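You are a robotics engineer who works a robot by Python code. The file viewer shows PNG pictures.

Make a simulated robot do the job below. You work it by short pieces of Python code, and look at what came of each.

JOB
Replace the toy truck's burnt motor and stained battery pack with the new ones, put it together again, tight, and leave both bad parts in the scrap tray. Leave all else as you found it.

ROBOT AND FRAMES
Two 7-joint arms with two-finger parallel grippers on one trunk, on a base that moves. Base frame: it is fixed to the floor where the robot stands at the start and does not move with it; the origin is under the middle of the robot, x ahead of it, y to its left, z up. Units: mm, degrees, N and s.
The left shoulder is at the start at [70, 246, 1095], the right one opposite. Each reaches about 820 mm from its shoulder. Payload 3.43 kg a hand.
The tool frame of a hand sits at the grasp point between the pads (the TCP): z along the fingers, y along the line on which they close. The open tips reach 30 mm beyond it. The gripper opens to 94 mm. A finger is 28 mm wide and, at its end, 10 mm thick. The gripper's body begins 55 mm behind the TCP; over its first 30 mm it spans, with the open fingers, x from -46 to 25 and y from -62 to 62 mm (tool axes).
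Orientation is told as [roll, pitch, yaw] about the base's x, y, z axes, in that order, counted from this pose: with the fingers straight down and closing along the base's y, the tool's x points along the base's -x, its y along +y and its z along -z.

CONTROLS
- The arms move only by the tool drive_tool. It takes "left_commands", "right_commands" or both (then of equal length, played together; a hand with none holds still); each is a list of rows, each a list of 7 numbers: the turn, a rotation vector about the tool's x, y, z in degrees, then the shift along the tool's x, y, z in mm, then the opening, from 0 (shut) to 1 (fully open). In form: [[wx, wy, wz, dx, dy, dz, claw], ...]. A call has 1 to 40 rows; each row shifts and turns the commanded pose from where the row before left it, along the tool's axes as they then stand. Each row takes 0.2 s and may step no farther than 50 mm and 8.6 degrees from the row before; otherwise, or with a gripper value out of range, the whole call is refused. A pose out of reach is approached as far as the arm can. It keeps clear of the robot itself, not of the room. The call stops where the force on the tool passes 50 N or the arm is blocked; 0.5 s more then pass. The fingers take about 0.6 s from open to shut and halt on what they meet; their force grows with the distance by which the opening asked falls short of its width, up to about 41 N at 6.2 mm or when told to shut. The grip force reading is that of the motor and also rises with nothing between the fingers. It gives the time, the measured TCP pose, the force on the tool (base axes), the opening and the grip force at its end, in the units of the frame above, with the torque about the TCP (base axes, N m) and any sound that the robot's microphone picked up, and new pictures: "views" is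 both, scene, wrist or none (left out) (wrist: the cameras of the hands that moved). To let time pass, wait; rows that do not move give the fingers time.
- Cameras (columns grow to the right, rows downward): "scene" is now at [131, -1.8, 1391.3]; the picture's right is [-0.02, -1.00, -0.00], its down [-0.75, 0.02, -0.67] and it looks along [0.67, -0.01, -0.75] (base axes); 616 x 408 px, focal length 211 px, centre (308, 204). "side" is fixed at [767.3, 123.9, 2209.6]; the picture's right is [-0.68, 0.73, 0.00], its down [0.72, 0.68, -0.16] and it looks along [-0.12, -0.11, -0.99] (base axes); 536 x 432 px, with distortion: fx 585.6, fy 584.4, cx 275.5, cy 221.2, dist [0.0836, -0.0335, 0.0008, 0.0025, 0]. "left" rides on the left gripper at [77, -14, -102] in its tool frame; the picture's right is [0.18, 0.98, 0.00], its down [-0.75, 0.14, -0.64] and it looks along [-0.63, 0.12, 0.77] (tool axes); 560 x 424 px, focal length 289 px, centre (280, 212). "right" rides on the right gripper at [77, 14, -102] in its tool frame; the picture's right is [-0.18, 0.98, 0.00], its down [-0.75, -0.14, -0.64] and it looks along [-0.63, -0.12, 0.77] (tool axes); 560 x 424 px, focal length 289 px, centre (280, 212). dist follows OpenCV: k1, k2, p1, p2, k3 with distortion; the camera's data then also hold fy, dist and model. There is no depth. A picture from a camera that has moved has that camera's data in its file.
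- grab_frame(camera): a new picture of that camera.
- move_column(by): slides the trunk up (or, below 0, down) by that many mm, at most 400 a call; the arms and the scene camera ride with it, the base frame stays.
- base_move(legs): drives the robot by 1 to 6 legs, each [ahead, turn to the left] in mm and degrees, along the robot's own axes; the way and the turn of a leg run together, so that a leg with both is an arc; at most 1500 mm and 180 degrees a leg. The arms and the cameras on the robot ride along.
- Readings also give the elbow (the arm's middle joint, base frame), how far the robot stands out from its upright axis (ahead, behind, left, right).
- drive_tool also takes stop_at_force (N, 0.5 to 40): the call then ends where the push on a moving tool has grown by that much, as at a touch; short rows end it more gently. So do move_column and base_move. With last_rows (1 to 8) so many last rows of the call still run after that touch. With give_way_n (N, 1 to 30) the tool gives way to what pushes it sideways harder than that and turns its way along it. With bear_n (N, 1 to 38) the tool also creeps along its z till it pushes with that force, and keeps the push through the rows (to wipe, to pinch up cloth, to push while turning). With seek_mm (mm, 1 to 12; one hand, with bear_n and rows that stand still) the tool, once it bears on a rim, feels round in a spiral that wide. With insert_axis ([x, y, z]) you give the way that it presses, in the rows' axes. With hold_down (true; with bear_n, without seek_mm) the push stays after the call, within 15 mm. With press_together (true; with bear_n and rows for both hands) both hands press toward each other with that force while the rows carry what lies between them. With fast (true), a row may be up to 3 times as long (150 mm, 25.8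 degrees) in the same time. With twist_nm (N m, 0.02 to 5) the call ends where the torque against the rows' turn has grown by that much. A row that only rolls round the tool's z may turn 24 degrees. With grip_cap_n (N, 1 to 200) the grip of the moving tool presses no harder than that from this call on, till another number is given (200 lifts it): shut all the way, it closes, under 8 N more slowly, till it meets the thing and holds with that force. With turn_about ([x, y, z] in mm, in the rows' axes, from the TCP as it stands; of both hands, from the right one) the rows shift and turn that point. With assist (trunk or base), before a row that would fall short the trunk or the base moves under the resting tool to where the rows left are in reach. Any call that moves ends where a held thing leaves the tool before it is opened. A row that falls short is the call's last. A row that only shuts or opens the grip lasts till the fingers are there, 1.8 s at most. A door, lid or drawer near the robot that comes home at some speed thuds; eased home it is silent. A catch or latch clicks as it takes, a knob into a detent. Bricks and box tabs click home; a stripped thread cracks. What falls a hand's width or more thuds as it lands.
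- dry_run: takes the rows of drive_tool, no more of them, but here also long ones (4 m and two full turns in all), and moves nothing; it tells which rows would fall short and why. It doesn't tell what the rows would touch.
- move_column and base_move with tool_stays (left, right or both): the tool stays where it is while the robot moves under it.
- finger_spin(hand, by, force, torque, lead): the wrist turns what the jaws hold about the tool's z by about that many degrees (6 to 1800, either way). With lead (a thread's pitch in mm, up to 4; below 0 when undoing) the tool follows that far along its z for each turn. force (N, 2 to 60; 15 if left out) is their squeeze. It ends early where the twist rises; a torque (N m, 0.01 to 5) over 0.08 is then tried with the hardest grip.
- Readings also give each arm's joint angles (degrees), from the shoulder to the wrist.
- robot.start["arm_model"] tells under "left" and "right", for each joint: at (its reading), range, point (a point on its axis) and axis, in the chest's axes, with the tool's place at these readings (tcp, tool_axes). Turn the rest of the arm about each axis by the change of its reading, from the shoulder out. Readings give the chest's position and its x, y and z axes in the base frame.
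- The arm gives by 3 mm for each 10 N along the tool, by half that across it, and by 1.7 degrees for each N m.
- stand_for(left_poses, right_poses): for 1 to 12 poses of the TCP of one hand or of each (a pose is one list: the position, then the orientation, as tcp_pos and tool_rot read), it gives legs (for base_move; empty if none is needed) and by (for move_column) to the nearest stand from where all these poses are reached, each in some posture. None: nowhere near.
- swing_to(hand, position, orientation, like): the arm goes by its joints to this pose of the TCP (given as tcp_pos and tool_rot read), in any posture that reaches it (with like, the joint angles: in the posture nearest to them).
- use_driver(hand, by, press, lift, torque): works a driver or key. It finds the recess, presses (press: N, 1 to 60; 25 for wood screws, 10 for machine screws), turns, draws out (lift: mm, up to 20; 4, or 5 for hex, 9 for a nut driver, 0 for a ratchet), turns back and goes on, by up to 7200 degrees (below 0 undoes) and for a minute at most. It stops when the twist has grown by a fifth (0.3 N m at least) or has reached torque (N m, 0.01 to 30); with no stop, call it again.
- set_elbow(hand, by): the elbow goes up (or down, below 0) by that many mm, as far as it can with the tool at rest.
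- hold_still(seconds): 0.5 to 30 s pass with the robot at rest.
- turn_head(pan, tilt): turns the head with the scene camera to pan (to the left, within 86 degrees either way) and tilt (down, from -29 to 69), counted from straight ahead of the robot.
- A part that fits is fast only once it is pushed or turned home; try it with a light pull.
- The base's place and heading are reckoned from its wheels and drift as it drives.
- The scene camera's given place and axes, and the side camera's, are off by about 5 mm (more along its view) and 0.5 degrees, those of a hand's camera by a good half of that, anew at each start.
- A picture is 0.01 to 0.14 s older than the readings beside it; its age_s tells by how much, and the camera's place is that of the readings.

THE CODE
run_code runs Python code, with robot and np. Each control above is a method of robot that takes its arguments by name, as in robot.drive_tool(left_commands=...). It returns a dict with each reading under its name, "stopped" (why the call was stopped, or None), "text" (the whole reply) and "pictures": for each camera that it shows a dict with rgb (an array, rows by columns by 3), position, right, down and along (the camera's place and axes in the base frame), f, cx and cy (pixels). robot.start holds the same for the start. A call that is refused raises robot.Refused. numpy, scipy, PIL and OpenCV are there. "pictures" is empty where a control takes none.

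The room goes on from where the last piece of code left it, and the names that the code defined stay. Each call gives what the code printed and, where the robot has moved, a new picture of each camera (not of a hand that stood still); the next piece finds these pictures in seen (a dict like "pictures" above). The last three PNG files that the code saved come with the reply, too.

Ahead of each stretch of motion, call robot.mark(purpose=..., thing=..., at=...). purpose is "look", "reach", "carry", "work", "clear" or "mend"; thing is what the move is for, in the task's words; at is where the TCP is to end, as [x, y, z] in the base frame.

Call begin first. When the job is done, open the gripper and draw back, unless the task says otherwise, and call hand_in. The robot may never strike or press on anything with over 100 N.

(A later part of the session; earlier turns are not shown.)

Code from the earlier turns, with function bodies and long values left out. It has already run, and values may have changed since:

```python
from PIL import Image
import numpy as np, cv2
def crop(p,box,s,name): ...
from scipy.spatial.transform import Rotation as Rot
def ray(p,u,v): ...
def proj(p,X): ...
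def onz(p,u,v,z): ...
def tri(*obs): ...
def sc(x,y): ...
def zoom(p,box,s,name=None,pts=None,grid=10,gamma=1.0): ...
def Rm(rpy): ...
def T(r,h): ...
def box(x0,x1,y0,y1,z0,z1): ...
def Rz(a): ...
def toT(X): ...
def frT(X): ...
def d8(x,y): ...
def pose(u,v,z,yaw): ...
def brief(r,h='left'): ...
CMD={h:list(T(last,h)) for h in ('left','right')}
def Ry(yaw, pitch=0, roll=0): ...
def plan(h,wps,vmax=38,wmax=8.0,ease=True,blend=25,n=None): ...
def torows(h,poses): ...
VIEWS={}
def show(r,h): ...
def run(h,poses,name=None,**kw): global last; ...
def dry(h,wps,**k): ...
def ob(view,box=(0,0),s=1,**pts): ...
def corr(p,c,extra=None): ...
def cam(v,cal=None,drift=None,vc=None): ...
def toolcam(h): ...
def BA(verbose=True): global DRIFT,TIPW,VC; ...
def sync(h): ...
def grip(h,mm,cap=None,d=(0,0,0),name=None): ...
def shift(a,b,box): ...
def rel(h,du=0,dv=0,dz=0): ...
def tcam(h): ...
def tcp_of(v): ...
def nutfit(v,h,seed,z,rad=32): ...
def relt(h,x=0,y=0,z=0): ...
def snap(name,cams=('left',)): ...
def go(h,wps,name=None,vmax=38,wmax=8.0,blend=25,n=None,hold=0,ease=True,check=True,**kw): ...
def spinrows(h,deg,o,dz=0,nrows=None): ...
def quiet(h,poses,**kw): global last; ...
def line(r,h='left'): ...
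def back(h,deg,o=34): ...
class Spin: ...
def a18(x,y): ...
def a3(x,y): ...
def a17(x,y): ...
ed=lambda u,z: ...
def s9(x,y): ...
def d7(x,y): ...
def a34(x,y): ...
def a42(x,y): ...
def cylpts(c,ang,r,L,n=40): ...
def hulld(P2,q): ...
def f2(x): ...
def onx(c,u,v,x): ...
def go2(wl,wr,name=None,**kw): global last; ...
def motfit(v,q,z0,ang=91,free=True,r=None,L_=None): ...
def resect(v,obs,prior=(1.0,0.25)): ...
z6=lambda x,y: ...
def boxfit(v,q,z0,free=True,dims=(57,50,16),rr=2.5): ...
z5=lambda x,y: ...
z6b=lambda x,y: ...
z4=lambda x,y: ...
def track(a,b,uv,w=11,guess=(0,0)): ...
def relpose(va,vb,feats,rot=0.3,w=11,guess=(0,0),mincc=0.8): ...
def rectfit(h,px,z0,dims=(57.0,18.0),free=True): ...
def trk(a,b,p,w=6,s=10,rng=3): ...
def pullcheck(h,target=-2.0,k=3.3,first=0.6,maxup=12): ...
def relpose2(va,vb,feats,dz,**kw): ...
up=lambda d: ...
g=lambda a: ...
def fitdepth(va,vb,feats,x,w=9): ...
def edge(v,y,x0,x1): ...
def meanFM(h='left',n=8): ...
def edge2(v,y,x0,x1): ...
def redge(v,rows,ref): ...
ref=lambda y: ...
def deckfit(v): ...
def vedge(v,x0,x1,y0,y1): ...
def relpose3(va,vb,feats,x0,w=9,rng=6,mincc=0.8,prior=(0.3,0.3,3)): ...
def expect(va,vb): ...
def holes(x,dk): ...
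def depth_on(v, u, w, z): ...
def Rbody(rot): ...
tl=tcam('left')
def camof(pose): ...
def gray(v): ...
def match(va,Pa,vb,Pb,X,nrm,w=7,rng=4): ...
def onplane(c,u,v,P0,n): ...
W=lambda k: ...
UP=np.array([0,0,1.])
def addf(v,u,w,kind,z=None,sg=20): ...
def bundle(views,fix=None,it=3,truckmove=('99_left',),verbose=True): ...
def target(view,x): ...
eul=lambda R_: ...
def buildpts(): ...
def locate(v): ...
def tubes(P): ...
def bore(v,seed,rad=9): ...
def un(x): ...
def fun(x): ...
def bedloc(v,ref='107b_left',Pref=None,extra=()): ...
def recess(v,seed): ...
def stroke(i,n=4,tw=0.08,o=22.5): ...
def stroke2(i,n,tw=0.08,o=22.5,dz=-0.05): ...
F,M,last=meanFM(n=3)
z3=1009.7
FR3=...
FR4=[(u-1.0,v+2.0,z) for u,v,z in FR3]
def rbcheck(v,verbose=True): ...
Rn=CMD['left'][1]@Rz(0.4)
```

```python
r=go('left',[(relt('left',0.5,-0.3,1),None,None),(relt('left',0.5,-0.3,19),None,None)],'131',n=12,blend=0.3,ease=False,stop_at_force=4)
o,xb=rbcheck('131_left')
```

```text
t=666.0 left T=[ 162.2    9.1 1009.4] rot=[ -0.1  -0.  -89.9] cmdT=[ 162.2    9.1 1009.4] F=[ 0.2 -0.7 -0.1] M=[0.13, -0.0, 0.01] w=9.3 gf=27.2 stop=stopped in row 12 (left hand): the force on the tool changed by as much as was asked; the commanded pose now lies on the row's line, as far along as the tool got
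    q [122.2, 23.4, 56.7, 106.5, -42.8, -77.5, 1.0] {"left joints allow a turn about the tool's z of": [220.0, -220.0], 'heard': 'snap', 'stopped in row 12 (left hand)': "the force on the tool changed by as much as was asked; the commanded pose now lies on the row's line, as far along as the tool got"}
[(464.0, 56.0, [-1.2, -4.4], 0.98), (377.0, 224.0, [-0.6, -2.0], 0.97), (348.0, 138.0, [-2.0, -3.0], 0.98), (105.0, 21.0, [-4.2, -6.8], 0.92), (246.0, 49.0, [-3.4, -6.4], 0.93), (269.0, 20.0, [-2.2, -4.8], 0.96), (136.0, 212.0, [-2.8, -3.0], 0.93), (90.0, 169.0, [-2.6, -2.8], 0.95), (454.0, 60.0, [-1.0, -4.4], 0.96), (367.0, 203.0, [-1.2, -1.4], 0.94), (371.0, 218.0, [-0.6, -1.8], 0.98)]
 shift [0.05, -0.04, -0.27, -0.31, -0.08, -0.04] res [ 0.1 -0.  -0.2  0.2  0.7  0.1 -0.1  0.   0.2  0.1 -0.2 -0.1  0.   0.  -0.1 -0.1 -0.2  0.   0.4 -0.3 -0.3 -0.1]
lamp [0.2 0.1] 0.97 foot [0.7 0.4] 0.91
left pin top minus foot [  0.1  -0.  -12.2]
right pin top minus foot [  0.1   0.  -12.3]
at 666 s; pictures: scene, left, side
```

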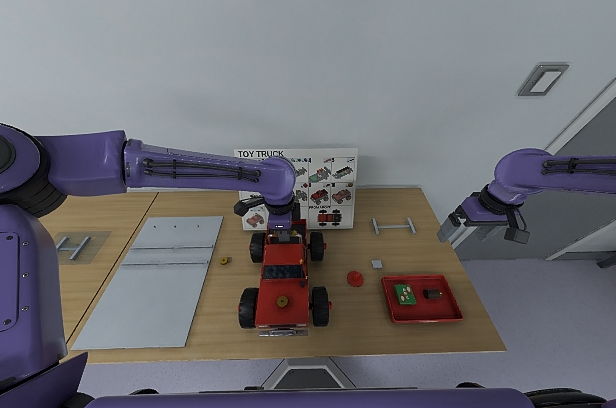

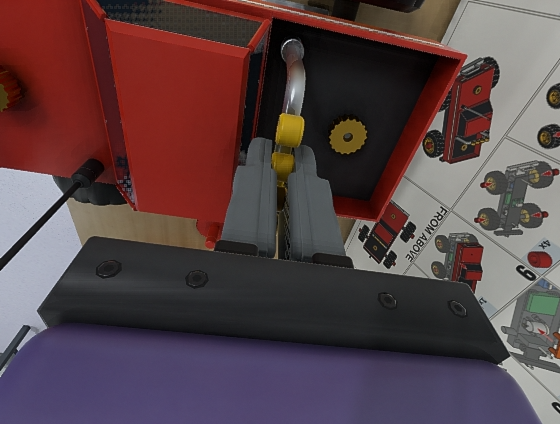

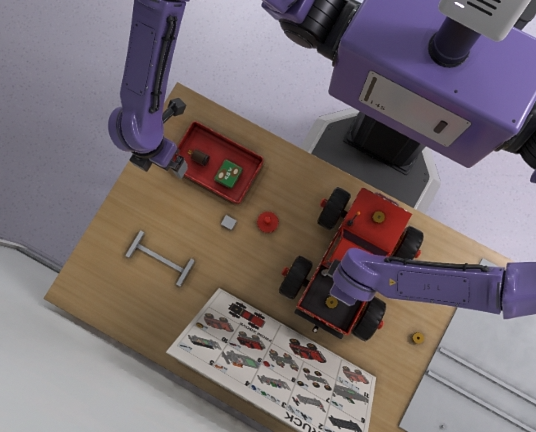

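```python
robot.mark(purpose='work',thing='roll bar',at=[float(x) for x in rel('left',0,0,1)])
CMD['left'][1]=T(last,'left')[1]
for d in (0.6,0.4,0.4,0.4):
    p,R_=CMD['left'];r=quiet('left',[(p+UP*d,R_,0)]*4);print(line(r),r.get('left_mean force'))
    if r.get('heard') or r['left_mean force'][2]<-1.0: break
snap('132');o,xb=rbcheck('132_left')
```

```text
t=666.8 T=[ 162.2    9.2 1009.4] yaw=-89.9 F=[-0.8 -0.1  0.5] Mz=-0.02 w=9.3 gf=27.7   [-0.32, -0.52, 0.53]
t=667.7 T=[ 162.2    9.2 1009.4] yaw=-89.9 F=[-0.5 -0.5 -2.7] Mz=0.05 w=9.3 gf=28.0   [-0.83, -0.65, -2.56]
[(464.0, 56.0, [-1.4, -4.6], 0.98), (377.0, 224.0, [-0.8, -2.2], 0.97), (348.0, 138.0, [-2.0, -3.2], 0.97), (105.0, 21.0, [-4.4, -7.0], 0.92), (246.0, 49.0, [-3.4, -6.6], 0.93), (269.0, 20.0, [-2.2, -5.2], 0.97), (136.0, 212.0, [-3.2, -3.2], 0.92), (90.0, 169.0, [-2.8, -2.8], 0.97), (454.0, 60.0, [-1.0, -4.6], 0.96), (367.0, 203.0, [-1.4, -1.8], 0.93), (371.0, 218.0, [-0.8, -2.2], 0.98)]
 shift [-0.02, -0.06, -0.22, -0.34, -0.01, -0.01] res [ 0.2 -0.1 -0.2  0.1  0.6  0.1 -0.1 -0.   0.2  0.1 -0.3 -0.   0.3  0.1 -0.1 -0.3 -0.3  0.   0.4 -0.2 -0.2  0. ]
lamp [0.2 0. ] 0.96 foot [0.8 0.4] 0.91
left pin top minus foot [  0.1  -0.  -12.2]
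right pin top minus foot [  0.1  -0.  -12.2]
at 668 s; pictures: scene, side
```

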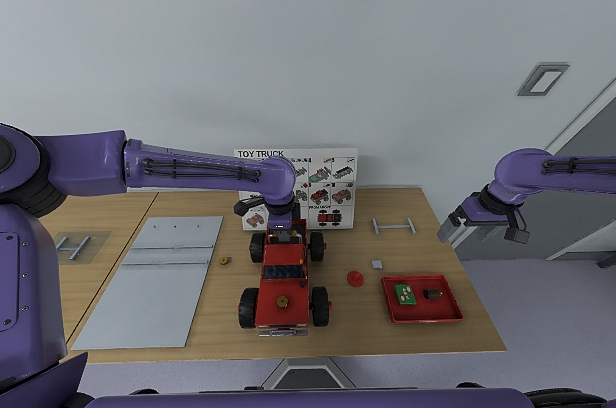

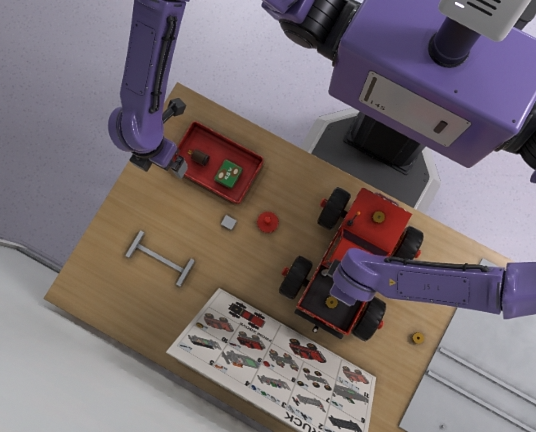

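```python
robot.mark(purpose='clear',thing='roll bar',at=[float(x) for x in frT([160,330,1090])])
p,R_=CMD['left'];p=p-UP*0.4
r=quiet('left',[(p,R_,0),(p,R_,28/94)]);print(line(r))
r=go('left',[(rel('left',0,0,45),None,30),(frT([160,8,1106]),Ry(-90),60)],'133',blend=15)
r=go('left',[(frT([160,330,1090]),Ry(-60),94)],'134')
Image.fromarray(cv2.resize(np.hstack([VIEWS[k]['rgb'][:300] for k in ['2_left','133_left']]),None,fx=1.65,fy=1.65,interpolation=cv2.INTER_CUBIC)).save('a.png')
```

```text
t=668.5 T=[ 162.7    9.  1009.8] yaw=-89.9 F=[0.1 0.4 1.4] Mz=0.0 w=28.2 gf=0.1  
t=670.0 left T=[ 160.     7.2 1106.1] rot=[  0.   -0.1 -89.9] cmdT=[ 160.    8. 1106.] F=[-0.1  0.4 -0.3] M=[0.0, -0.02, -0.01] w=60.3 gf=0.0 stop=None
    q [132.1, 24.6, 60.8, 103.8, -28.0, -89.3, 0.9] {"left joints allow a turn about the tool's z of": [230.0, -220.0]}
t=672.6 left T=[ 160.5  330.9 1088.9] rot=[  0.2  -0.2 -59.8] cmdT=[ 160.  330. 1090.] F=[-0.2  0.   0.2] M=[0.01, -0.01, -0.01] w=93.7 gf=0.1 stop=None
    q [151.0, 74.0, 36.1, 110.5, -39.3, -110.2, 5.3] {"left joints allow a turn about the tool's z of": [180.0, -250.0]}
at 673 s; pictures: scene, left, side, a.png
```

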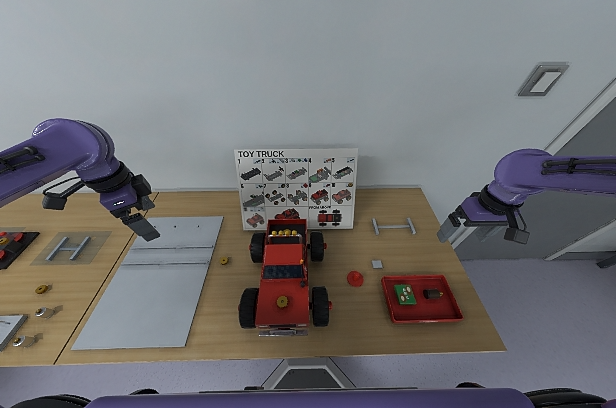

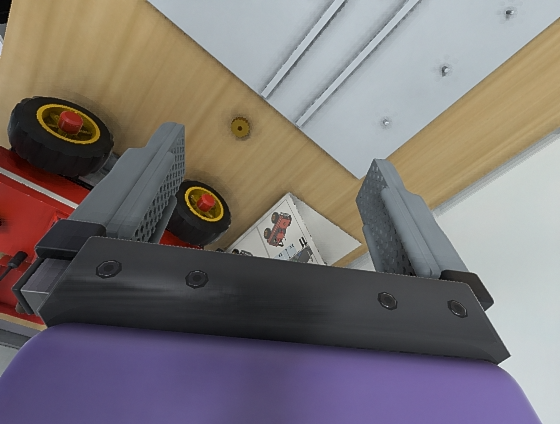

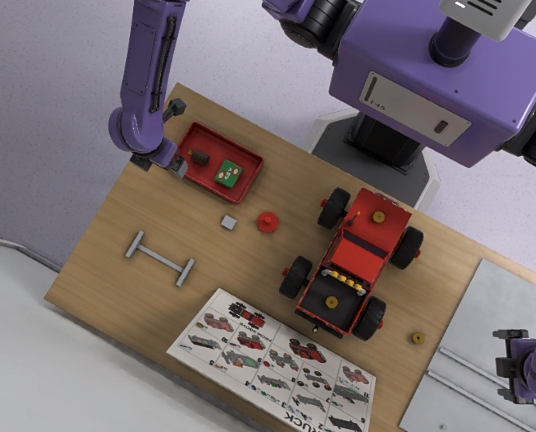

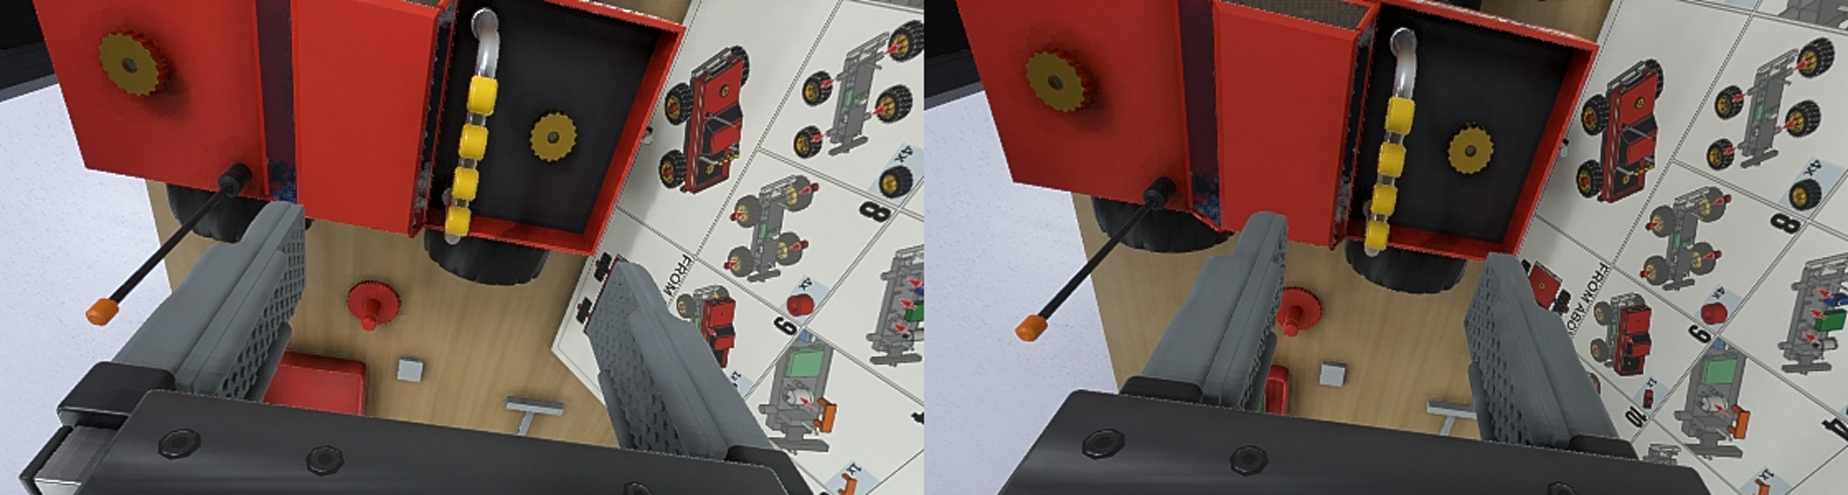

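```python
snap('135',('side','scene'))
Image.fromarray(np.hstack([zoom(VIEWS[k],(30,70,536,432),1.85,grid=0) for k in ['1_side','135_side']])).save('a.png')
Image.fromarray(np.hstack([zoom(VIEWS[k],(165,110,285,215),7,grid=0) for k in ['0_side','135_side']])).save('b.png')
```

```text
at 673 s; pictures: a.png, b.png
```

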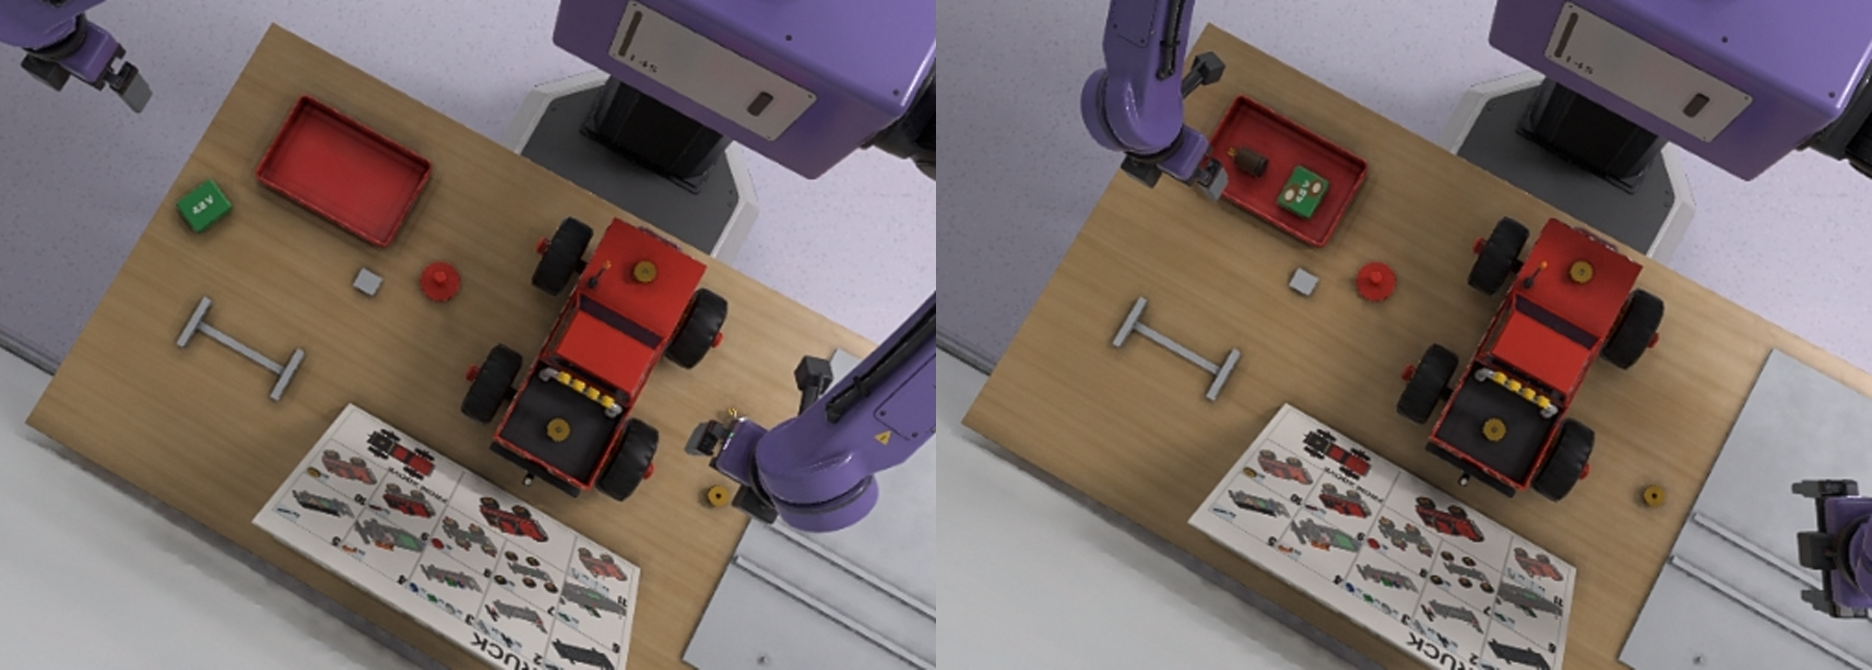

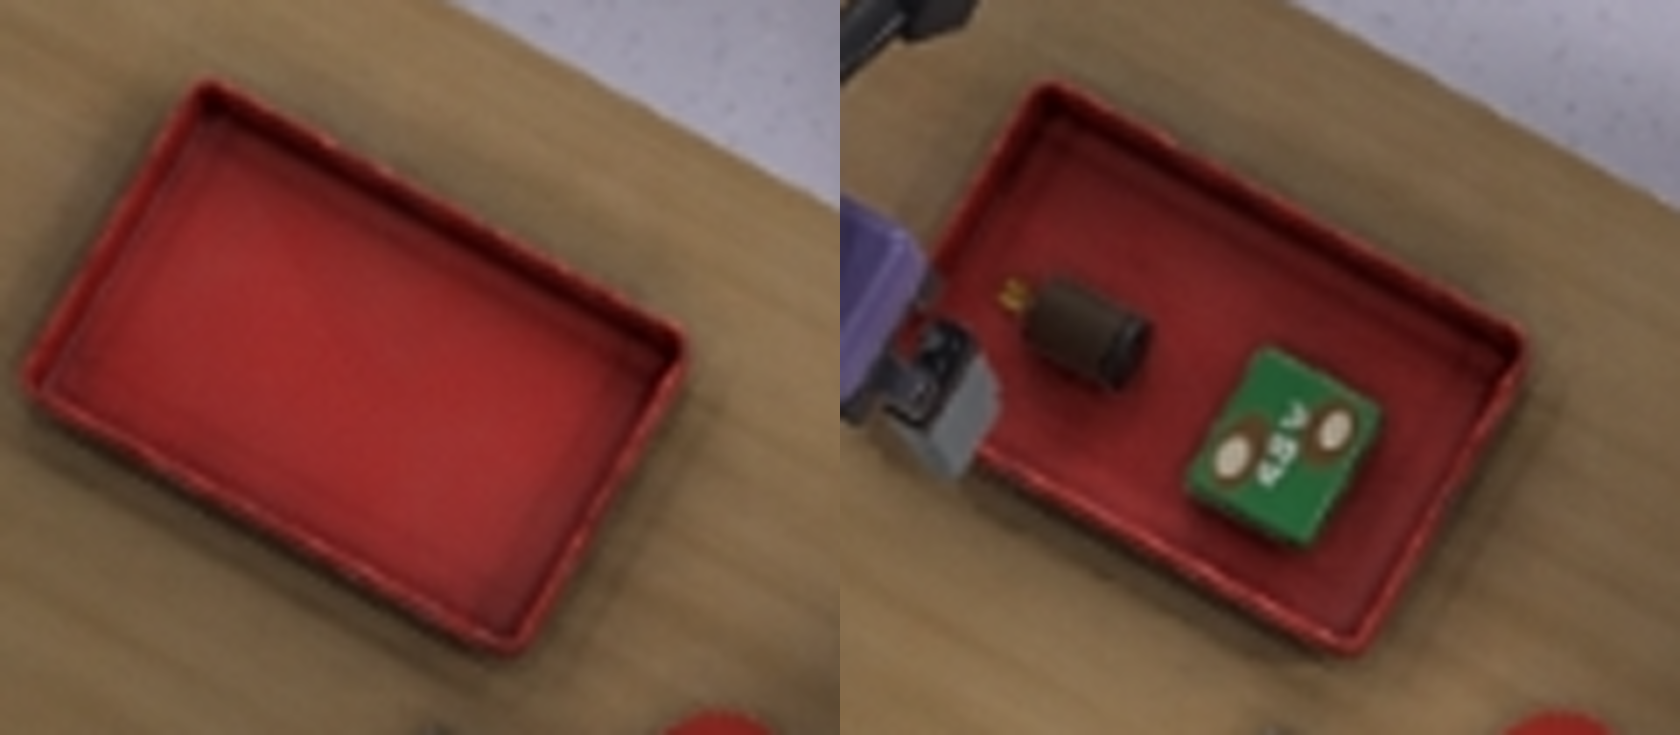

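Request:
hand_in()

```text
Handed in.
```

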